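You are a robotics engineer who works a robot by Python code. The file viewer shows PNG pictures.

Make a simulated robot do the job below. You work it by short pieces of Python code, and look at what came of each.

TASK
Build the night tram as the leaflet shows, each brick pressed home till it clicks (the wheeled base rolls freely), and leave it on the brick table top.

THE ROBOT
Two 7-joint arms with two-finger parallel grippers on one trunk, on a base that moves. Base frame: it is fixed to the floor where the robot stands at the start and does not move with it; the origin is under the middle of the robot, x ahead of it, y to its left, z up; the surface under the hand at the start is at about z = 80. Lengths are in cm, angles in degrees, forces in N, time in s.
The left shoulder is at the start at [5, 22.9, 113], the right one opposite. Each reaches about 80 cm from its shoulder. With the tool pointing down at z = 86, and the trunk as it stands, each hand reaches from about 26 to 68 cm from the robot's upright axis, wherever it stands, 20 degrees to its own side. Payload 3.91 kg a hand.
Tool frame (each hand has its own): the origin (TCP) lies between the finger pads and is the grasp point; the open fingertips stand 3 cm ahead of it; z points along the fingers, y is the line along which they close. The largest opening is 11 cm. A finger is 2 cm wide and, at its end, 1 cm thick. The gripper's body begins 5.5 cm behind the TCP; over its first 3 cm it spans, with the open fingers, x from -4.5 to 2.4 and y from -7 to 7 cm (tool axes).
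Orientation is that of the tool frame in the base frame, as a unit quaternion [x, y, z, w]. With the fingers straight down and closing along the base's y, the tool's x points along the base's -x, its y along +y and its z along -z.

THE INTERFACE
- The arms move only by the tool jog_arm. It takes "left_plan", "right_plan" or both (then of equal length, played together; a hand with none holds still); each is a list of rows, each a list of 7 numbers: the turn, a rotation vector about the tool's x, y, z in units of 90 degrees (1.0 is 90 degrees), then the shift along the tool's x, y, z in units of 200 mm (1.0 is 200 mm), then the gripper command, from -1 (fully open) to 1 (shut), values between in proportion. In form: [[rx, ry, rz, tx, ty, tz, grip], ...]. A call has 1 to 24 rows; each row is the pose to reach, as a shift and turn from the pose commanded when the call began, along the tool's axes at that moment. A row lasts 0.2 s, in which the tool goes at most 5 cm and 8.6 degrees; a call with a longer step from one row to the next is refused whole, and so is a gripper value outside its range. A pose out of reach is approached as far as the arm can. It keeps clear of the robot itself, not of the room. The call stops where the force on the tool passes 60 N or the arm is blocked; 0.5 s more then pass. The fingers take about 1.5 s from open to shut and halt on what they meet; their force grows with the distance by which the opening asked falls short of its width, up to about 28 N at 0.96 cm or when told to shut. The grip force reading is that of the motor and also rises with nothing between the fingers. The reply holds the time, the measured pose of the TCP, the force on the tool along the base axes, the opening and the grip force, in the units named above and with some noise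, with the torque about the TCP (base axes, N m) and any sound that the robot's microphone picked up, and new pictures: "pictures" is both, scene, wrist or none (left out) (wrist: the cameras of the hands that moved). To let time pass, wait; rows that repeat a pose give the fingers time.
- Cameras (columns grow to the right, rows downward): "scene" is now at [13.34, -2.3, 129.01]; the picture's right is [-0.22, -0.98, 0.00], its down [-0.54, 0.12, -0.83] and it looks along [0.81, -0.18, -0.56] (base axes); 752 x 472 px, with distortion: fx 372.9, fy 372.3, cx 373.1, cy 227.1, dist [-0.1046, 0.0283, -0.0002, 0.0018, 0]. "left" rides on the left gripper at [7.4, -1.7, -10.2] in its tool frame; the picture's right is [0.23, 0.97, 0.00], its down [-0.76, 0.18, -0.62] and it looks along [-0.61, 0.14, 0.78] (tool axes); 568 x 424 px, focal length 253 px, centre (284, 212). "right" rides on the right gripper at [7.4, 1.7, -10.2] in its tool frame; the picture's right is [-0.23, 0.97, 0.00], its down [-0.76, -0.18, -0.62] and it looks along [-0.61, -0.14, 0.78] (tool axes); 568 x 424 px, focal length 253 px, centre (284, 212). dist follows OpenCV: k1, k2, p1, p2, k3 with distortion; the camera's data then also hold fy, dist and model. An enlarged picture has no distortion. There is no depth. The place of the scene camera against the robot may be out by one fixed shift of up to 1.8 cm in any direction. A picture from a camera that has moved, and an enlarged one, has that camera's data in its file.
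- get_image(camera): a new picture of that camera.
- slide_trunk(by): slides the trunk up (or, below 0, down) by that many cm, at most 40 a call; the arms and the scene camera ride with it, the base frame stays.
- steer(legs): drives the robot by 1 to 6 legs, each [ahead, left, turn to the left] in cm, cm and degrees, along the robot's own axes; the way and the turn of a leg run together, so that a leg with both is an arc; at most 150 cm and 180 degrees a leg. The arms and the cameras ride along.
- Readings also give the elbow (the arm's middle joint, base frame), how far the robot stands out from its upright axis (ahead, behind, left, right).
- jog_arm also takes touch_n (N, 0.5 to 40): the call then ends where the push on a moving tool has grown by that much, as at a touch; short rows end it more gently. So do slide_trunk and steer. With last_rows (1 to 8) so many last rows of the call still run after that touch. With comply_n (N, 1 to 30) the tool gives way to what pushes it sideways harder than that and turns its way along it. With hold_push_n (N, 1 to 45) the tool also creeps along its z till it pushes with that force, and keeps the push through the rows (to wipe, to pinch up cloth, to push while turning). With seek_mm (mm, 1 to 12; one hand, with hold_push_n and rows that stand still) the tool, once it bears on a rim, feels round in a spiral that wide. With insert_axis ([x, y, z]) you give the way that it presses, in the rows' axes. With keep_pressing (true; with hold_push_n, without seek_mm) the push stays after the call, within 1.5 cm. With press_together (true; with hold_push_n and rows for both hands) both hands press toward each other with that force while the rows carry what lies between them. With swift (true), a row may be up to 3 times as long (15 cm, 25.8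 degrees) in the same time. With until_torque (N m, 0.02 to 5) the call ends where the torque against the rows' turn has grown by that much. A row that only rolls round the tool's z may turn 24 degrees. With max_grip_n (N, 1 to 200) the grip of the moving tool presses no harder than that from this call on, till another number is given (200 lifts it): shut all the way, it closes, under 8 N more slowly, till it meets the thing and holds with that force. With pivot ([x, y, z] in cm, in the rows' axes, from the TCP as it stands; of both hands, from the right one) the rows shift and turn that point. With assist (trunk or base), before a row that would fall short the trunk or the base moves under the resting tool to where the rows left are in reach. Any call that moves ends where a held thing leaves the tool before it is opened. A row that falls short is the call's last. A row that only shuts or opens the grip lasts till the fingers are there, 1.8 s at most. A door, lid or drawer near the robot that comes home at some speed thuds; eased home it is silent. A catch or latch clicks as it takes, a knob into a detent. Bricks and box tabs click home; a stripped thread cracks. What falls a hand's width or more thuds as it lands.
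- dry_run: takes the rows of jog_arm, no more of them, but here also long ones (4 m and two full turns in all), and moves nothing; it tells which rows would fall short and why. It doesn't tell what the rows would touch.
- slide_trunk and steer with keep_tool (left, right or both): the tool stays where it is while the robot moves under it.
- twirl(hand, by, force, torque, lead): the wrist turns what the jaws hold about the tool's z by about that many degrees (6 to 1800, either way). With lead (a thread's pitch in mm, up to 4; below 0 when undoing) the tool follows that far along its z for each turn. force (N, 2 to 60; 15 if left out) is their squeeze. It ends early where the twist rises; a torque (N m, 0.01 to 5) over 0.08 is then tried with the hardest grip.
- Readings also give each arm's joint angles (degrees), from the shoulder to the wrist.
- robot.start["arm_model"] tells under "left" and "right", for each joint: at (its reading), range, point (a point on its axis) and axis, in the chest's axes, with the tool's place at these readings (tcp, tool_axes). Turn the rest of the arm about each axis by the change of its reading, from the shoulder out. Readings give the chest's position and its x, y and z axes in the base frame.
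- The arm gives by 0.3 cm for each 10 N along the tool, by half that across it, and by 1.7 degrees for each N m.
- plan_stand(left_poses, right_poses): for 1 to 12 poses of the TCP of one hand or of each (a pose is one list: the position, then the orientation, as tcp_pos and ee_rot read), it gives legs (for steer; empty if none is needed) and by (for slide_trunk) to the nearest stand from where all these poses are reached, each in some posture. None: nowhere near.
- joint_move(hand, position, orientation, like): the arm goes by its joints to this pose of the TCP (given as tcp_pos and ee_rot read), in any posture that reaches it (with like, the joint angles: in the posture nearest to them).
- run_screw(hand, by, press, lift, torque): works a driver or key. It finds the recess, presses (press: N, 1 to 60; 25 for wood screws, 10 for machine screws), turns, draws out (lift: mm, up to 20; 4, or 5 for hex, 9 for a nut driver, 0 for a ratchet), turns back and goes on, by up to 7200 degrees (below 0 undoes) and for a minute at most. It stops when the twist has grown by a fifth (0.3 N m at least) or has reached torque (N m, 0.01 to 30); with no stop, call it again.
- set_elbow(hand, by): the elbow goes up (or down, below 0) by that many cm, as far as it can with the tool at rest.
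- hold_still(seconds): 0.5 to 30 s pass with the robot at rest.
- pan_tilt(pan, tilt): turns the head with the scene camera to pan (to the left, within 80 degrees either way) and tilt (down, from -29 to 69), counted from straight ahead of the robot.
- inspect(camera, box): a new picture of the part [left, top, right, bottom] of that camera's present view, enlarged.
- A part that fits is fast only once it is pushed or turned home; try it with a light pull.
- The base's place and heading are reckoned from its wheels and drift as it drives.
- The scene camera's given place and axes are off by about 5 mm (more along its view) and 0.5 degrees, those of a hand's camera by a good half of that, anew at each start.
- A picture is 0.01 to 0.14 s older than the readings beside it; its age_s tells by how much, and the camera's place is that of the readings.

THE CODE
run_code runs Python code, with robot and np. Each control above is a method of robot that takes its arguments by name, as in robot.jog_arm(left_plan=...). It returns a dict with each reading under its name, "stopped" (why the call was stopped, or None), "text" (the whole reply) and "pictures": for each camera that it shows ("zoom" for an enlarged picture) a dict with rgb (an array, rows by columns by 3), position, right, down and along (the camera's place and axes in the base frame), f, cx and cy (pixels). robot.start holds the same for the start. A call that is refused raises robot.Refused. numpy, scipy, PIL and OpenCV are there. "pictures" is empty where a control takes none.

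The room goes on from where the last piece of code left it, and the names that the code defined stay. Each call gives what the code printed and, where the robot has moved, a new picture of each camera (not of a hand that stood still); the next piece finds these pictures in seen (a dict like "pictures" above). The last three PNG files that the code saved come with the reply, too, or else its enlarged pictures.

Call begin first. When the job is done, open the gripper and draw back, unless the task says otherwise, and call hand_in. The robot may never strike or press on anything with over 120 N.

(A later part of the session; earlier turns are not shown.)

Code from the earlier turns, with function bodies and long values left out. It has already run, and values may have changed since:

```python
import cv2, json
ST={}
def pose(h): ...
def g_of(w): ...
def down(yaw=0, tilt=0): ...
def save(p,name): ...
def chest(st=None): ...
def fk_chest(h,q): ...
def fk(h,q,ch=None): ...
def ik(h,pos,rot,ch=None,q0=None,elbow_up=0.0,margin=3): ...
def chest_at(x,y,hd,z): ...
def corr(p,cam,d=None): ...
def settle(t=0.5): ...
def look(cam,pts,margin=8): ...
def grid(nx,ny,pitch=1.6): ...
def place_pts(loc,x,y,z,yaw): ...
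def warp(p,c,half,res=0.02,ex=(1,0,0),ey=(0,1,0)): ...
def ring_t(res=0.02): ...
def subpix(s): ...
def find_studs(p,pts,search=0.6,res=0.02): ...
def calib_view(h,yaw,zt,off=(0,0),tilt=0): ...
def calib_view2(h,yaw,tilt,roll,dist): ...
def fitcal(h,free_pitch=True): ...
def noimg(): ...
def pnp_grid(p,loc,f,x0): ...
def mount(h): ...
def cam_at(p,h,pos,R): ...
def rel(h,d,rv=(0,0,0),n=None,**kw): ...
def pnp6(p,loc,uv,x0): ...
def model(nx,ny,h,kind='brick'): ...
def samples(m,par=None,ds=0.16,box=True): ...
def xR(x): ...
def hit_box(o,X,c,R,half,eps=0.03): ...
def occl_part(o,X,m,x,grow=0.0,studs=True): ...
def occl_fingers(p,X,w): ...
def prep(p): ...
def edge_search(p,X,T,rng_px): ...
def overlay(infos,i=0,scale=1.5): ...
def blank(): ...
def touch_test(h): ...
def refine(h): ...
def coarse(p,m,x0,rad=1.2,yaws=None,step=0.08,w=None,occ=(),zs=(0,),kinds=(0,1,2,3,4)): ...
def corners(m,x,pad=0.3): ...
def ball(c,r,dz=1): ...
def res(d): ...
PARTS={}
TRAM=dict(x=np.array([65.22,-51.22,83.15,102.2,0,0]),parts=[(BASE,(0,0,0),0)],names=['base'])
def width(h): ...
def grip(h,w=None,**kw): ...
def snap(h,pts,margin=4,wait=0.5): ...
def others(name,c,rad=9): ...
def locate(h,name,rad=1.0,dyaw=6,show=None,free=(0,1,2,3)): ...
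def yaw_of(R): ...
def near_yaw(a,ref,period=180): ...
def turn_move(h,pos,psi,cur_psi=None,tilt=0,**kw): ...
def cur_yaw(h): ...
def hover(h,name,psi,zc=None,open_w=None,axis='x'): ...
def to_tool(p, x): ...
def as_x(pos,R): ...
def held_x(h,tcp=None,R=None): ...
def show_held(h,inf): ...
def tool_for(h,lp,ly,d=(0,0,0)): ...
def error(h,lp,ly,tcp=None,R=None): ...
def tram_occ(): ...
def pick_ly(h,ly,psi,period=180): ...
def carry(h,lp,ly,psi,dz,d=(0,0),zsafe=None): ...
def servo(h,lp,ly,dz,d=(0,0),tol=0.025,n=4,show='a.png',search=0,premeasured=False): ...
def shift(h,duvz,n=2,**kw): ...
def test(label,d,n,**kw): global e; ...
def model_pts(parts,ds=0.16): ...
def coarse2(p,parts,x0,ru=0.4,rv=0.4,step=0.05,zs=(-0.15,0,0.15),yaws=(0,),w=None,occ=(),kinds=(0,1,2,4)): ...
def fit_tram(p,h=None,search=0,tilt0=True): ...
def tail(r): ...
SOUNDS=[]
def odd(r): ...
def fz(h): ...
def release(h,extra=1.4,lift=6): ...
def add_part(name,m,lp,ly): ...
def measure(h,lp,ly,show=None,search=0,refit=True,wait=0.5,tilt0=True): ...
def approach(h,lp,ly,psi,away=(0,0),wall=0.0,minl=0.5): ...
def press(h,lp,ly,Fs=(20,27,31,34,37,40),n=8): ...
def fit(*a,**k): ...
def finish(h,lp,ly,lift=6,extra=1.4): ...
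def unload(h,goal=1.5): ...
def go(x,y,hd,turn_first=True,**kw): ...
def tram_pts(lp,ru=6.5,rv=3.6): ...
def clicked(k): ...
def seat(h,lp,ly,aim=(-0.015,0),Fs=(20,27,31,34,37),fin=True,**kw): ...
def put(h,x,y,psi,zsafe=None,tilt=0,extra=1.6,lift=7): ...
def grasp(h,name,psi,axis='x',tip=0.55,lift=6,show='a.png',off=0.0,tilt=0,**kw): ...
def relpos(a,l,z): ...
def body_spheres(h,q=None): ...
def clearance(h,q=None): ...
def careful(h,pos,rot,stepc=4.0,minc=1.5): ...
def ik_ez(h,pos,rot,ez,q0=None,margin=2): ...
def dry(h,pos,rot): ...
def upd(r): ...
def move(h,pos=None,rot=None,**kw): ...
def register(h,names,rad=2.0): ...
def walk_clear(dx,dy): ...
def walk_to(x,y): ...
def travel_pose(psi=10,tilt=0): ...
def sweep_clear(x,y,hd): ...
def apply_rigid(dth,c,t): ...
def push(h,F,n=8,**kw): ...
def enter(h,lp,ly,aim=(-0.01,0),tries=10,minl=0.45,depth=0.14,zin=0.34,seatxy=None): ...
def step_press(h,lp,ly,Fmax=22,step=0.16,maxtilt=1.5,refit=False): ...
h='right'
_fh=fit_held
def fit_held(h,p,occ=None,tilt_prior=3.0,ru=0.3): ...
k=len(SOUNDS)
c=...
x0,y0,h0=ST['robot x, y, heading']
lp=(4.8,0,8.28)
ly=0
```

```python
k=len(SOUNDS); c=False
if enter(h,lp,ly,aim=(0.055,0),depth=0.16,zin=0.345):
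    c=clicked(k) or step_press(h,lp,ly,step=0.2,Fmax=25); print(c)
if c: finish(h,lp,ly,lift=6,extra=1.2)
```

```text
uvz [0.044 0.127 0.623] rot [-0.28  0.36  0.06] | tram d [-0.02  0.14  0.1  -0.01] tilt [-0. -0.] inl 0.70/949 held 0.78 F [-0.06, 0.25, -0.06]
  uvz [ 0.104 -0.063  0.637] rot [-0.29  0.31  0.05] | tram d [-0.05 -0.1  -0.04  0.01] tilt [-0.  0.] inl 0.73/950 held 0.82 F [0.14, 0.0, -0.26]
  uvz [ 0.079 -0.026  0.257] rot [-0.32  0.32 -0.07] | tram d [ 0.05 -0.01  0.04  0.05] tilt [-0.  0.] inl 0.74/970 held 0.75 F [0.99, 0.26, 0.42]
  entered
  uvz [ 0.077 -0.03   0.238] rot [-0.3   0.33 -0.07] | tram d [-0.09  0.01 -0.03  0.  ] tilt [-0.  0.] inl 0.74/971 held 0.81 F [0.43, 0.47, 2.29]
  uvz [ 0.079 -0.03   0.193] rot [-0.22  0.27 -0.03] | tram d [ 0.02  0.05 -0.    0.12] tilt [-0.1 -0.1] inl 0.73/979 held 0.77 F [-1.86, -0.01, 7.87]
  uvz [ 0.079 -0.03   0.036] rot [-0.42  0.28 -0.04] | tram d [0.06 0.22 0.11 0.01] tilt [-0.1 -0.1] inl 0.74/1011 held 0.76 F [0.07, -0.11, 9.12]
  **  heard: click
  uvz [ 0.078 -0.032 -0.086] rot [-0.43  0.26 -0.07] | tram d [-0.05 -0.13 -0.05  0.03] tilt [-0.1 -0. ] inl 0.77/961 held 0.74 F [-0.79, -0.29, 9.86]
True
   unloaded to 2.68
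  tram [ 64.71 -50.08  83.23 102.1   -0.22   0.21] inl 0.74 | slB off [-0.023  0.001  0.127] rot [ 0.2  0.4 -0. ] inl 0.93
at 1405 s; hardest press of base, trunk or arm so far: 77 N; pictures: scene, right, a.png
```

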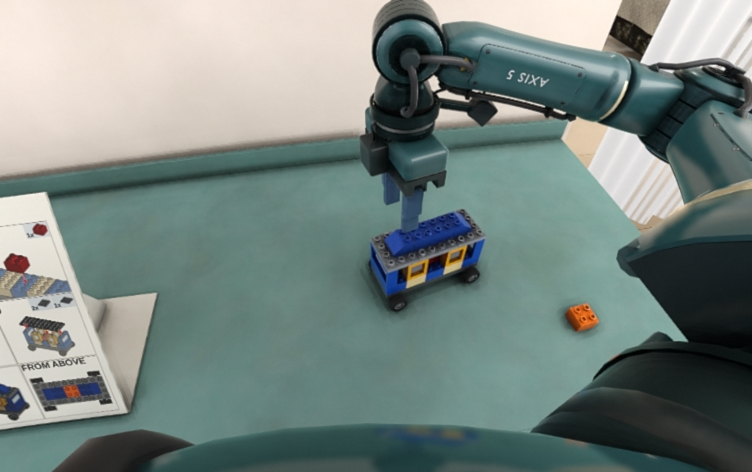

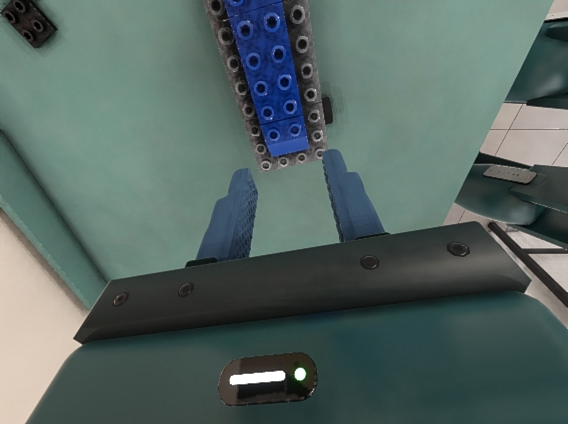

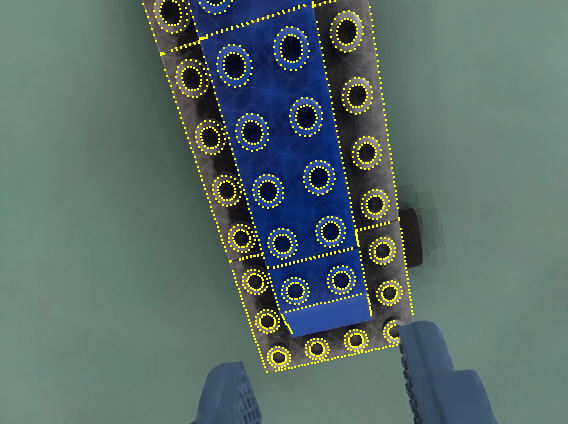

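```python
turn_move(h,[72,-48,101],-130); turn_move(h,[84,-53,99],-63,grip=g_of(5.6)); hover(h,'black',-63,zc=89); locate(h,'black',rad=1.2,show='b.png'); print(ST['right_joint angles'],ST['right_elbow'])
grasp(h,'black',-63,tip=0.1,lift=7)
lp=(0,0,8.88); ly=pick_ly(h,0,-78,period=90)
approach(h,lp,ly,-78); print(ST['chest position'],ST['right_joint angles'])
```

```text
black [ 87.592 -53.118  80.505  27.287] moved [ 0.01  0.14 -0.09  0.12] inl 0.91
[73.3, 42.0, -73.4, 51.3, -102.8, 85.9, -89.8] [60.12, -65.42, 110.49]
  black [ 87.439 -53.105  80.487  27.356] moved [-0.15  0.01 -0.02  0.07] inl 0.98
  black [ 87.451 -53.136  80.548  27.406] moved [ 0.01 -0.03  0.06  0.05] inl 0.96
  grip 3.09 28.1 [0.2, 0.1, -0.2]
  held in hand [ 0.03 -0.03 -2.63 90.2  -0.54  0.41] inl 0.94 w 3.09 Fg 28.4
  uvz [ 0.134 -0.064  1.779] rot [0.1  0.48 0.02] | tram d [-0.14  0.01  0.04 -0.14] tilt [ 0.1 -0.1] inl 0.66/1230 held 0.74 F [-0.09, -0.23, 0.02]
  uvz [0.011 0.088 1.009] rot [-0.06  0.04 -0.01] | tram d [-0.02  0.02  0.01  0.11] tilt [ 0.  -0.2] inl 0.67/1280 held 0.75 F [-0.16, 0.25, 0.18]
[19.24, -34.89, 116.94] [68.1, 69.7, -69.4, 121.7, -96.3, 93.0, -32.2]
at 1427 s; hardest press of base, trunk or arm so far: 77 N; pictures: scene, right, b.png, a.png
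```

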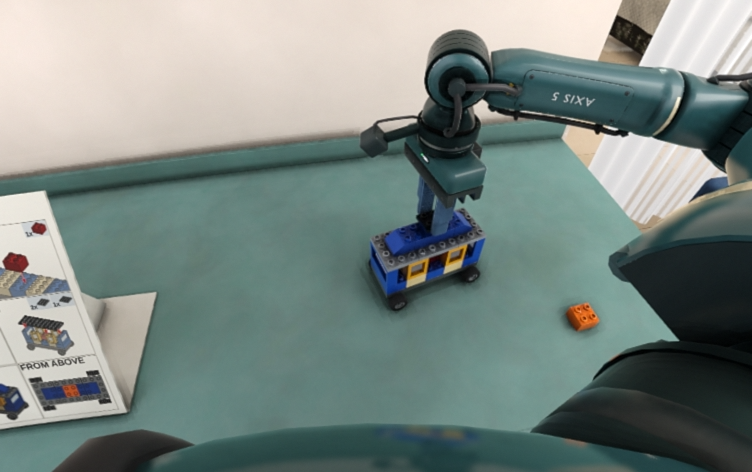

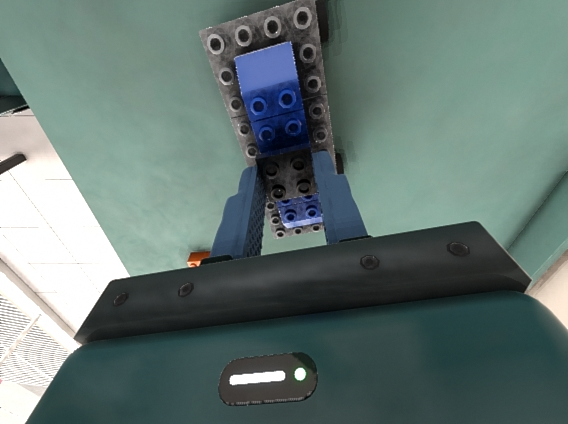

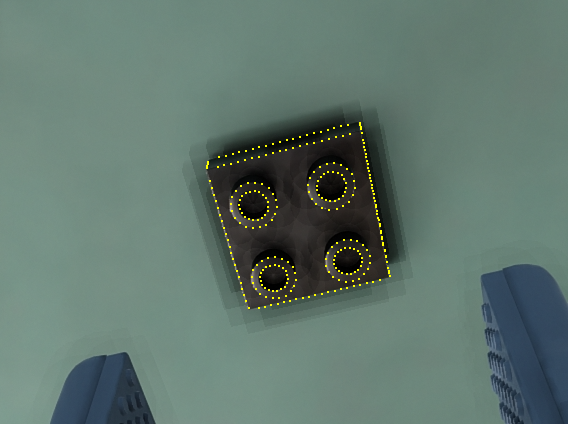

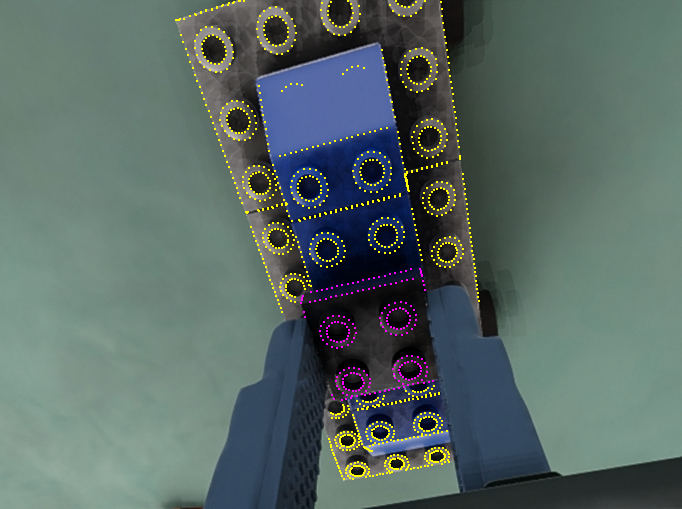

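```python
k=len(SOUNDS); c=False
if enter(h,lp,ly,aim=(-0.03,0),depth=0.18,zin=0.36):
    c=clicked(k) or step_press(h,lp,ly,step=0.2,Fmax=24,refit=True); print(c)
if c: finish(h,lp,ly,lift=6,extra=1.4)
```

```text
uvz [-0.052 -0.047  0.701] rot [-0.05 -0.01 -0.01] | tram d [ 0.05  0.09 -0.05 -0.09] tilt [-0.1 -0.2] inl 0.66/1223 held 0.75 F [-0.01, -0.37, 0.15]
  uvz [-0.063  0.017  0.294] rot [-0.11 -0.   -0.01] | tram d [ 0.06  0.01 -0.09  0.  ] tilt [0.  0.1] inl 0.65/1216 held 0.79 F [0.1, -0.34, 1.19]
  entered
  uvz [-0.054  0.007  0.275] rot [-0.31 -0.13 -0.05] | tram d [-0.03  0.1  -0.   -0.02] tilt [ 0.  -0.2] inl 0.68/1197 held 0.83 F [-0.3, -0.05, 6.6]
  uvz [-0.05   0.004  0.256] rot [-0.39 -0.14  0.06] | tram d [ 0.06 -0.16  0.12  0.13] tilt [-0. -0.] inl 0.67/1229 held 0.81 F [-1.68, -0.35, 8.62]
  uvz [-0.067  0.004  0.053] rot [-0.48  0.03  0.07] | tram d [-0.09  0.02 -0.08 -0.16] tilt [-0.1 -0.1] inl 0.65/1189 held 0.78 F [-0.84, -0.46, 9.83]
  uvz [-0.06   0.001 -0.029] rot [-0.64  0.02  0.17] | tram d [ 0.1   0.17 -0.05  0.06] tilt [ 0.  -0.2] inl 0.68/1150 held 0.81 F [-2.94, -0.51, 13.29]
  uvz [-0.069  0.005 -0.046] rot [-0.54  0.14  0.09] | tram d [-0.11 -0.01  0.07 -0.  ] tilt [-0.  -0.1] inl 0.66/1178 held 0.81 F [-0.92, -0.07, 15.48]
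  uvz [-0.081  0.009 -0.067] rot [-0.43  0.3   0.09] | tram d [-0.   -0.    0.    0.01] tilt [-0.  -0.2] inl 0.68/1178 held 0.82 F [-2.51, -0.7, 19.95]
  **  heard: click
  uvz [-0.072  0.006 -0.067] rot [-0.47  0.67  0.14] | tram d [-0.   -0.01  0.   -0.02] tilt [ 0.  -0.2] inl 0.66/1178 held 0.80 F [-2.47, -0.64, 21.3]
True
   unloaded to 1.98
  tram [ 64.7  -49.97  83.09 101.98   0.05  -0.25] inl 0.57 | black off [ 0.022 -0.009  0.08 ] rot [-0.  -0.8  0. ] inl 0.73
at 1444 s; hardest press of base, trunk or arm so far: 77 N; pictures: scene, right, a.png
```

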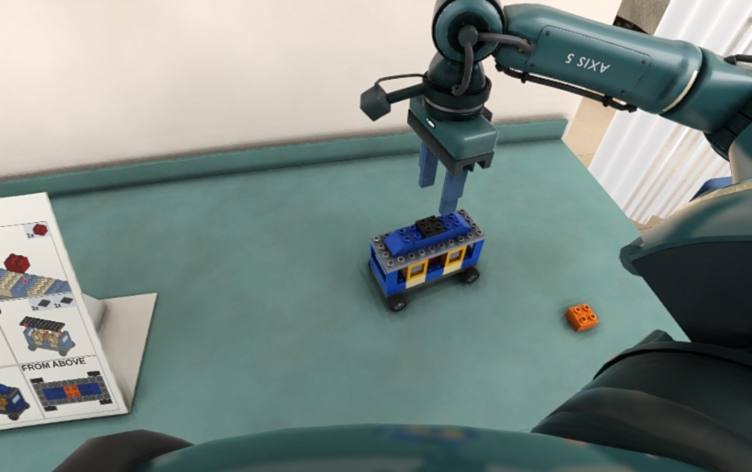

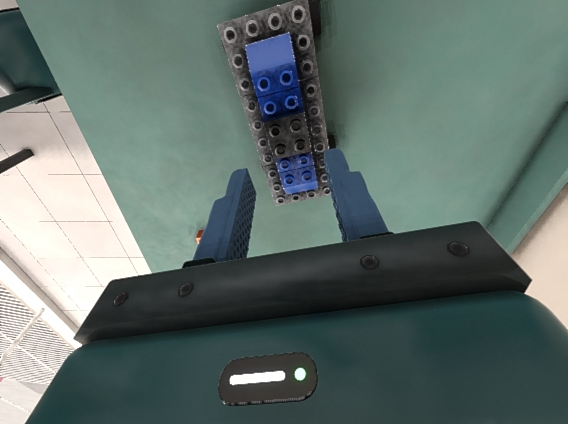

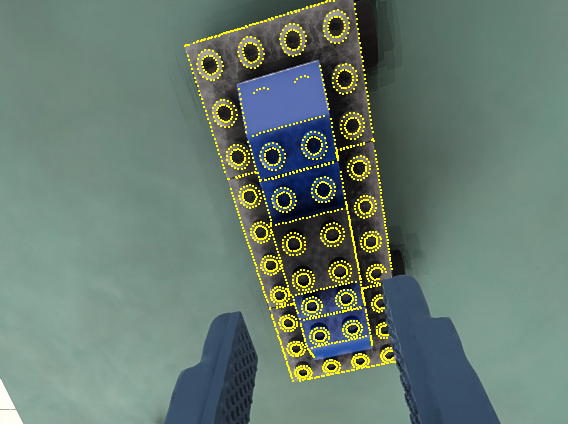

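```python
x=PARTS['orange'][1]; print(x,dry(h,[x[0],x[1],92],down(-88)))
move(h,[58,-68,101],down(-88)); hover(h,'orange',-88,zc=90); locate(h,'orange',rad=1.2); print(ST['right_joint angles'],ST['chest position'])
grasp(h,'orange',-88,tip=0.6,lift=7)
move(h,[57,-69,100])
lp=(0,0,10.8); ly=pick_ly(h,0,-78,period=90)
approach(h,lp,ly,-78,minl=0.45); print(ST['chest position'],ST['right_joint angles'])
```

```text
[ 51.375 -71.813  81.663   2.317] every row is in reach
  orange [ 51.451 -71.632  81.862   2.336] moved [0.08 0.18 0.2  0.02] inl 0.98
[66.7, 121.6, -94.4, 135.0, -99.1, 64.2, -58.3] [19.32, -34.81, 116.54]
  orange [ 51.412 -71.484  81.801   2.5  ] moved [-0.04  0.15 -0.06  0.16] inl 0.99
  orange [ 51.354 -71.491  81.809   2.486] moved [-0.06 -0.01  0.01 -0.01] inl 0.98
  grip 3.08 28.2 [0.6, 0.0, 0.8]
  held in hand [ 0.14 -0.04 -1.69 90.2  -0.61 -0.39] inl 0.96 w 3.08 Fg 28.1
  uvz [-0.03  -0.172  1.568] rot [-0.17 -0.11 -0.19] | tram d [-0.12 -0.02  0.01  0.14] tilt [ 0.2 -0.1] inl 0.61/1132 held 0.87 F [-0.01, -0.17, 0.04]
  uvz [-0.007  0.108  0.869] rot [-0.21 -0.08 -0.19] | tram d [-0.09 -0.04  0.09  0.01] tilt [ 0.1 -0. ] inl 0.64/1198 held 0.87 F [0.14, -0.16, 0.14]
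[19.26, -34.75, 117.3] [69.6, 69.2, -70.2, 121.1, -95.1, 93.9, -32.0]
at 1462 s; hardest press of base, trunk or arm so far: 77 N; pictures: scene, right, a.png
```

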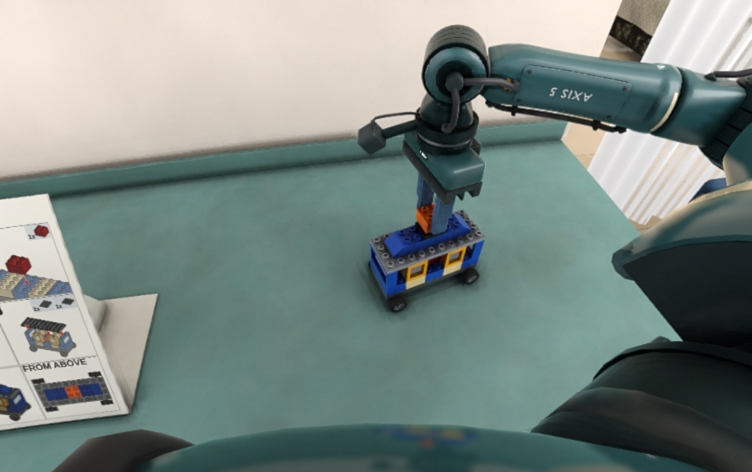

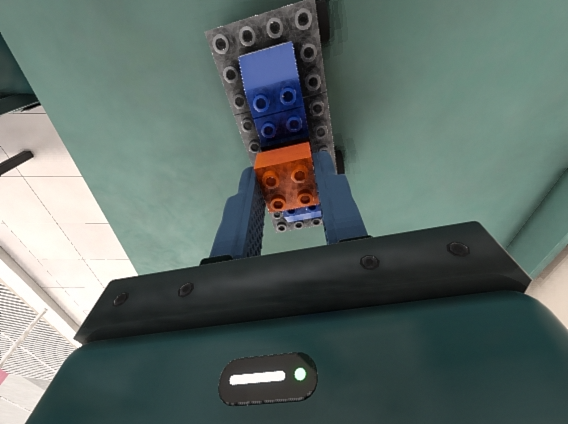

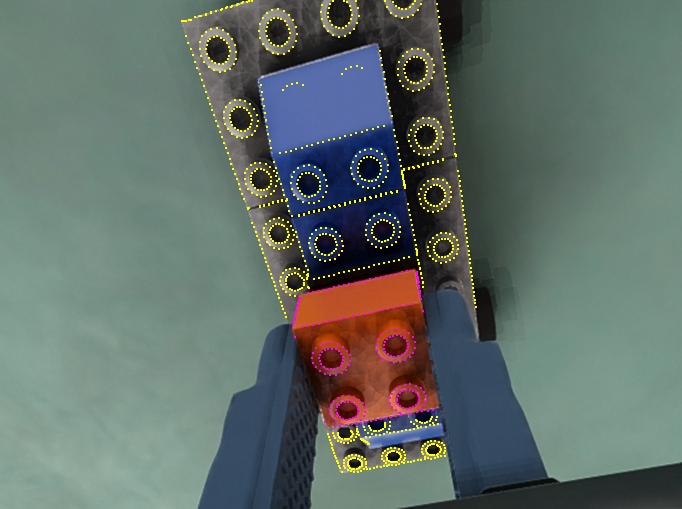

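```python
k=len(SOUNDS); c=False
if enter(h,lp,ly,aim=(-0.04,0),depth=0.14,zin=0.33):
    c=clicked(k) or step_press(h,lp,ly,step=0.2,Fmax=25); print(c)
if c: finish(h,lp,ly,lift=6,extra=1.6)
print([s for s in SOUNDS if 'heard' in s[1]], TRAM['names'], PARTS.keys())
```

```text
uvz [-0.048  0.011  0.771] rot [-0.2  -0.07 -0.19] | tram d [ 0.19  0.07 -0.06  0.  ] tilt [ 0.2 -0.1] inl 0.61/1182 held 0.81 F [0.15, 0.14, -0.04]
  uvz [-0.056  0.008  0.287] rot [-0.27 -0.31 -0.09] | tram d [-0.03  0.03  0.1  -0.2 ] tilt [-0.  -0.2] inl 0.62/1220 held 0.84 F [1.39, 0.33, 3.91]
  entered
  uvz [-0.058  0.001  0.242] rot [-0.15 -0.31 -0.03] | tram d [-0.   -0.05  0.01  0.1 ] tilt [ 0.  -0.1] inl 0.62/1228 held 0.85 F [-0.65, -0.67, 8.33]
  uvz [-0.057  0.003  0.149] rot [-0.2  -0.38 -0.06] | tram d [ 0.05  0.04 -0.06 -0.05] tilt [-0.1 -0. ] inl 0.62/1193 held 0.85 F [-0.41, -0.22, 9.37]
  uvz [-0.056  0.003 -0.016] rot [-0.2  -0.29 -0.05] | tram d [-0.17 -0.04 -0.06  0.07] tilt [ 0.2 -0. ] inl 0.65/1174 held 0.81 F [-0.45, -0.33, 9.65]
  **  heard: click
  uvz [-0.058 -0.002 -0.034] rot [-0.34 -0.22 -0.05] | tram d [ 0.03  0.03  0.01 -0.17] tilt [-0.  -0.1] inl 0.63/1167 held 0.84 F [-1.59, -0.1, 14.67]
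True
   unloaded to 2.13
  tram [ 64.56 -49.97  83.31 101.93  -0.    -0.37] inl 0.53 | orange off [ 0.046 -0.013  0.116] rot [ 0.6 -0.7  0.2] inl 0.84
[(276.6, 'heard: click'), (310.5, 'heard: click'), (342.5, 'heard: click'), (419.9, 'heard: click'), (456.2, 'heard: click'), (486.9, 'heard: click'), (522.8, 'heard: click'), (652.6, 'heard: click'), (996.6, 'heard: click'), (1054.8, 'heard: click'), (1089.6, 'heard: click'), (1121.4, 'heard: click'), (1183.9, 'heard: click'), (1217.6, 'heard: click'), (1255.9, 'heard: click'), (1299.6, 'heard: click'), (1354.6, 'heard: click'), (1399.7, 'heard: click'), (1437.2, 'heard: click'), (1468.6, 'heard: click')] ['base', 'blueA', 'tanB', 'tanA', 'blueB', 'blueC', 'red', 'yw1', 'yw2', 'yw3', 'yw4', 'bw2', 'bw1', 'p44', 'pl3', 'pl2', 'blueD', 'slA', 'slB', 'black', 'orange'] dict_keys([])
at 1474 s; hardest press of base, trunk or arm so far: 77 N; pictures: scene, right, a.png
```

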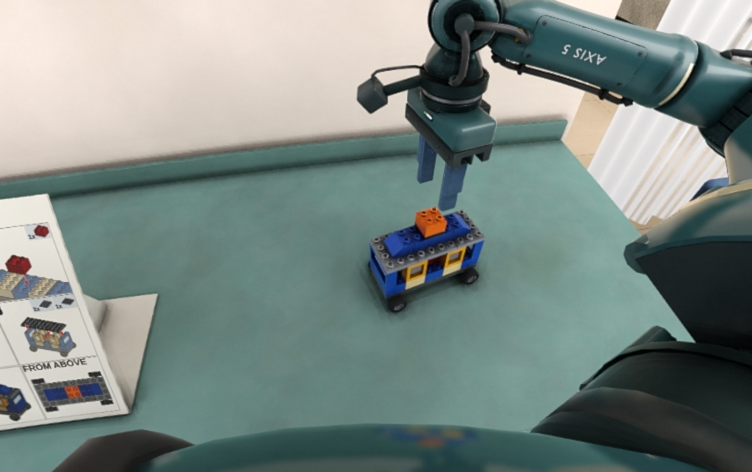

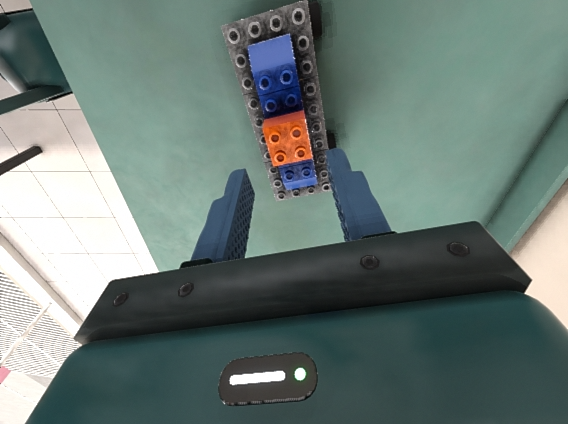

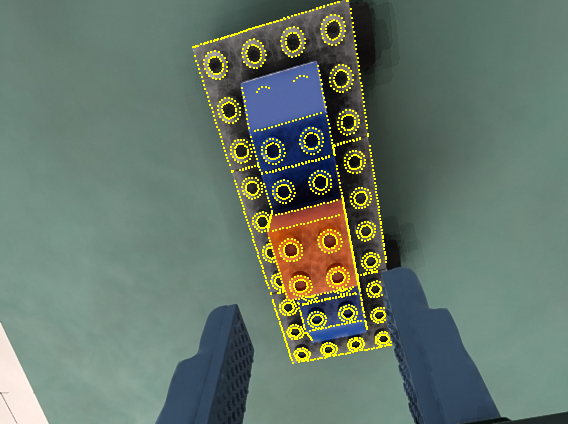

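```python
grip(h,11); turn_move(h,[76,-47,102],-168)
print(dry(h,[77,-47.5,92],down(-168,38)))
move(h,[78,-47.5,98],down(-168,38)); move(h,[77.5,-47.5,91],down(-168,38),step=2)
x=TRAM['x']; box=xR(x).apply([[a,b,c] for a in(-8.5,8.5) for b in(-4,4) for c in(-3,11.5)])+x[:3]
p=snap(h,box); save(cv2.resize(p['rgb'][::-1,::-1],None,fx=1.8,fy=1.8,interpolation=cv2.INTER_CUBIC),'a.png')
```

```text
every row is in reach
at 1482 s; hardest press of base, trunk or arm so far: 77 N; pictures: scene, right, a.png
```

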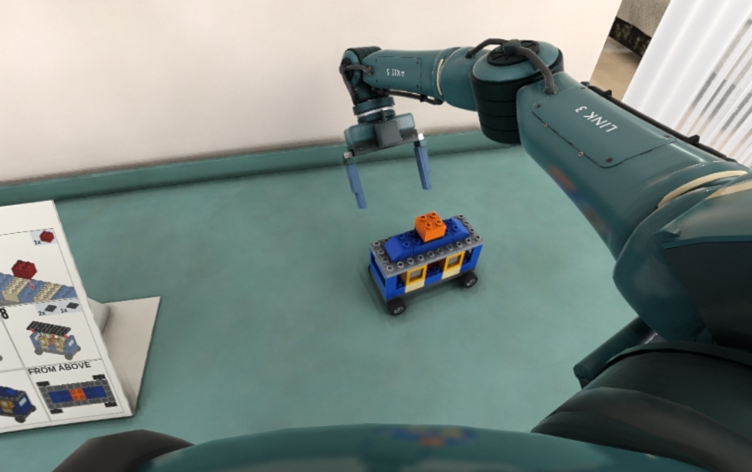

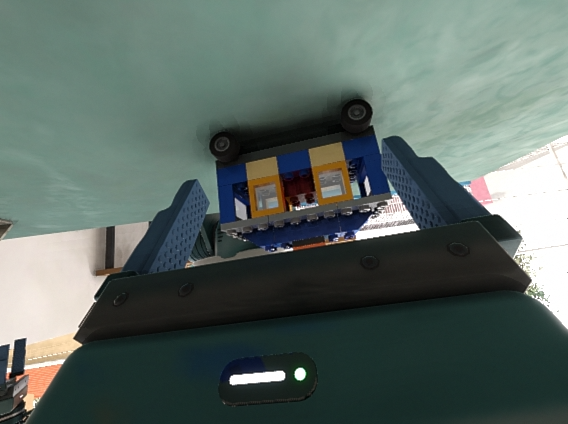

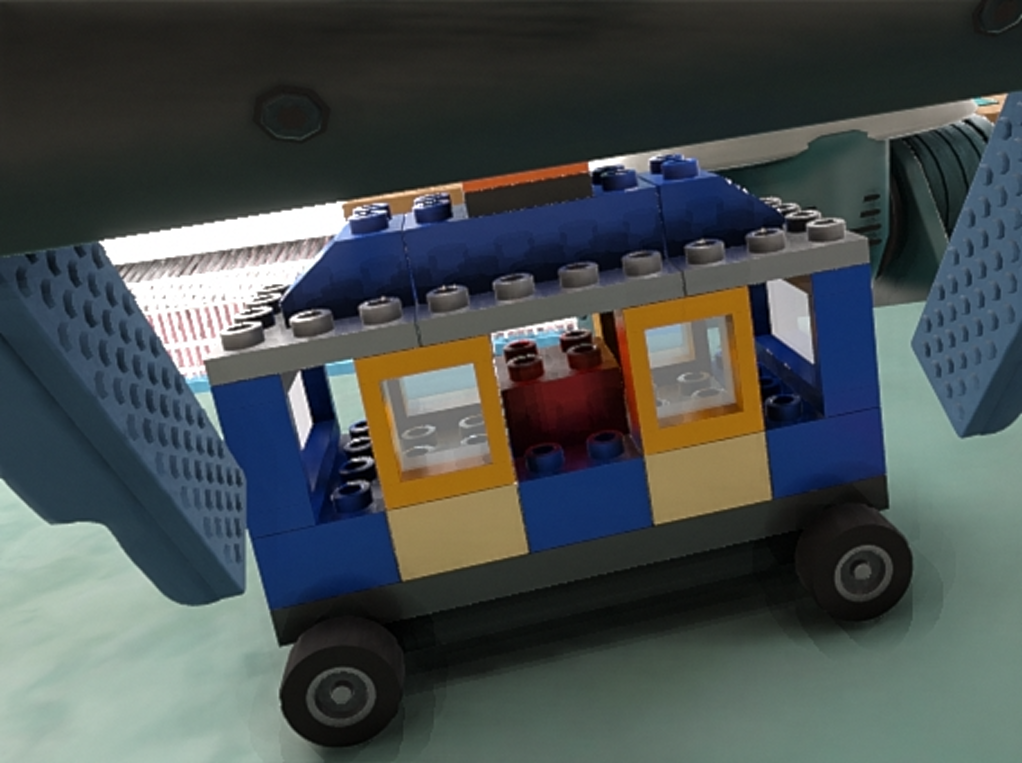

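```python
move(h,[79,-47.5,103],down(-168,30)); move(h,[74,-66,105],down(-110)); move(h,[58,-76,105],down(-40))
x0,y0,h0=ST['robot x, y, heading']; go(x0-11,y0-2,h0)
r=upd(robot.pan_tilt(pan=-22,tilt=38)); settle(1.0)
print(ST['left_tcp_pos'],ST['right_tcp_pos'],ST['left_grip_width'],ST['right_grip_width'],ST['chest position'])
p=look('scene',ball(TRAM['x'][:3]+[0,0,4],8,6),0); save(cv2.resize(p['rgb'],None,fx=1.4,fy=1.4,interpolation=cv2.INTER_CUBIC),'a.png')
xx,it=fit_tram(p,None,search=1); print(xx,it['inl'])
```

```text
at [8.41, -36.68, 19.1] None
[13.73, 14.25, 102.97] [46.83, -78.05, 104.93] 10.99 11.02 [8.21, -36.73, 118.01]
[ 64.555 -49.876  83.081 101.983   0.146   0.094] 0.5230930720783765
at 1491 s; hardest press of base, trunk or arm so far: 77 N; pictures: scene, right, left, a.png
```

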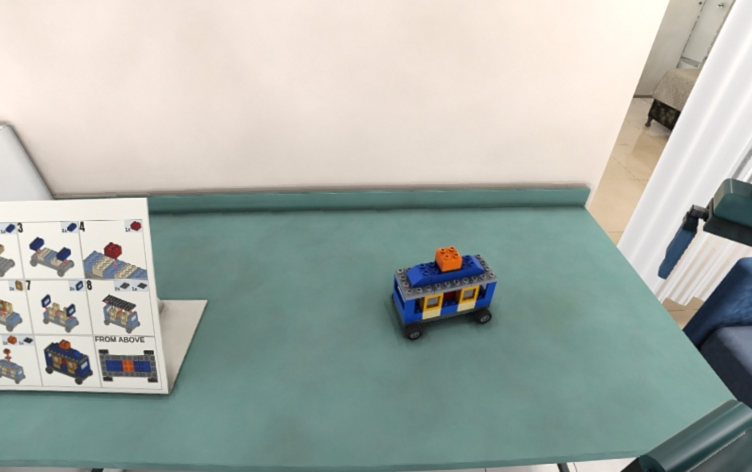

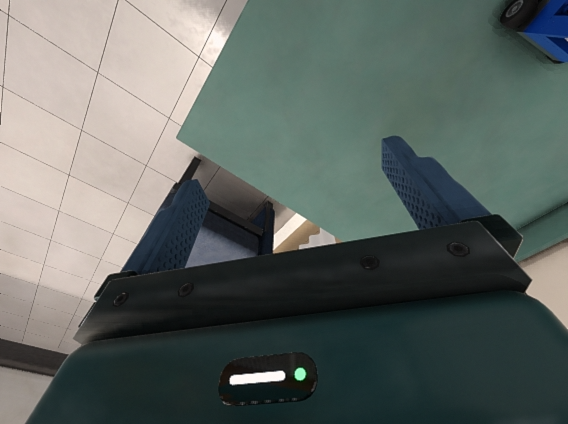

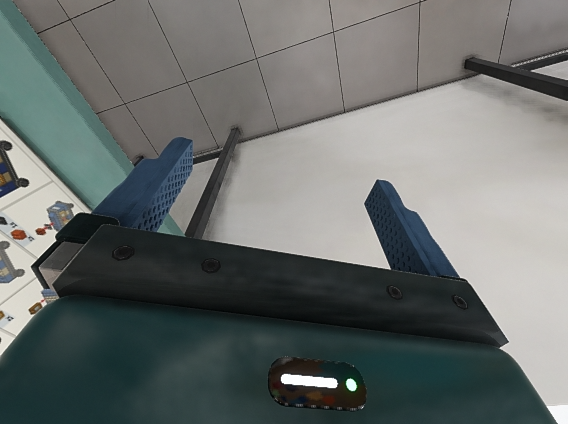

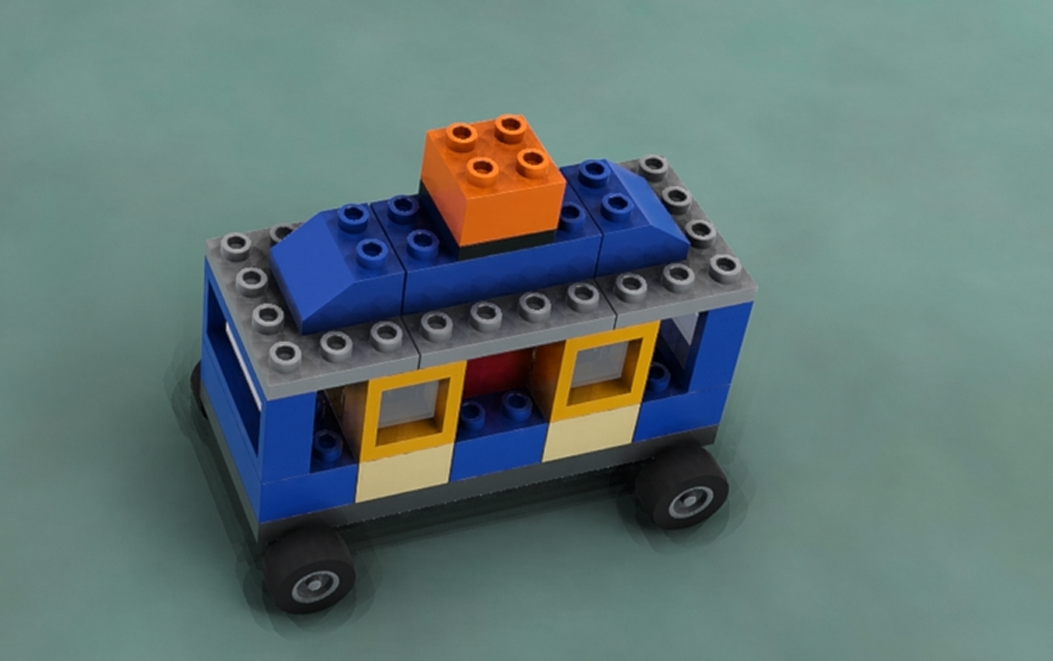

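Request:
hand_in()

```text
Handed in.
```

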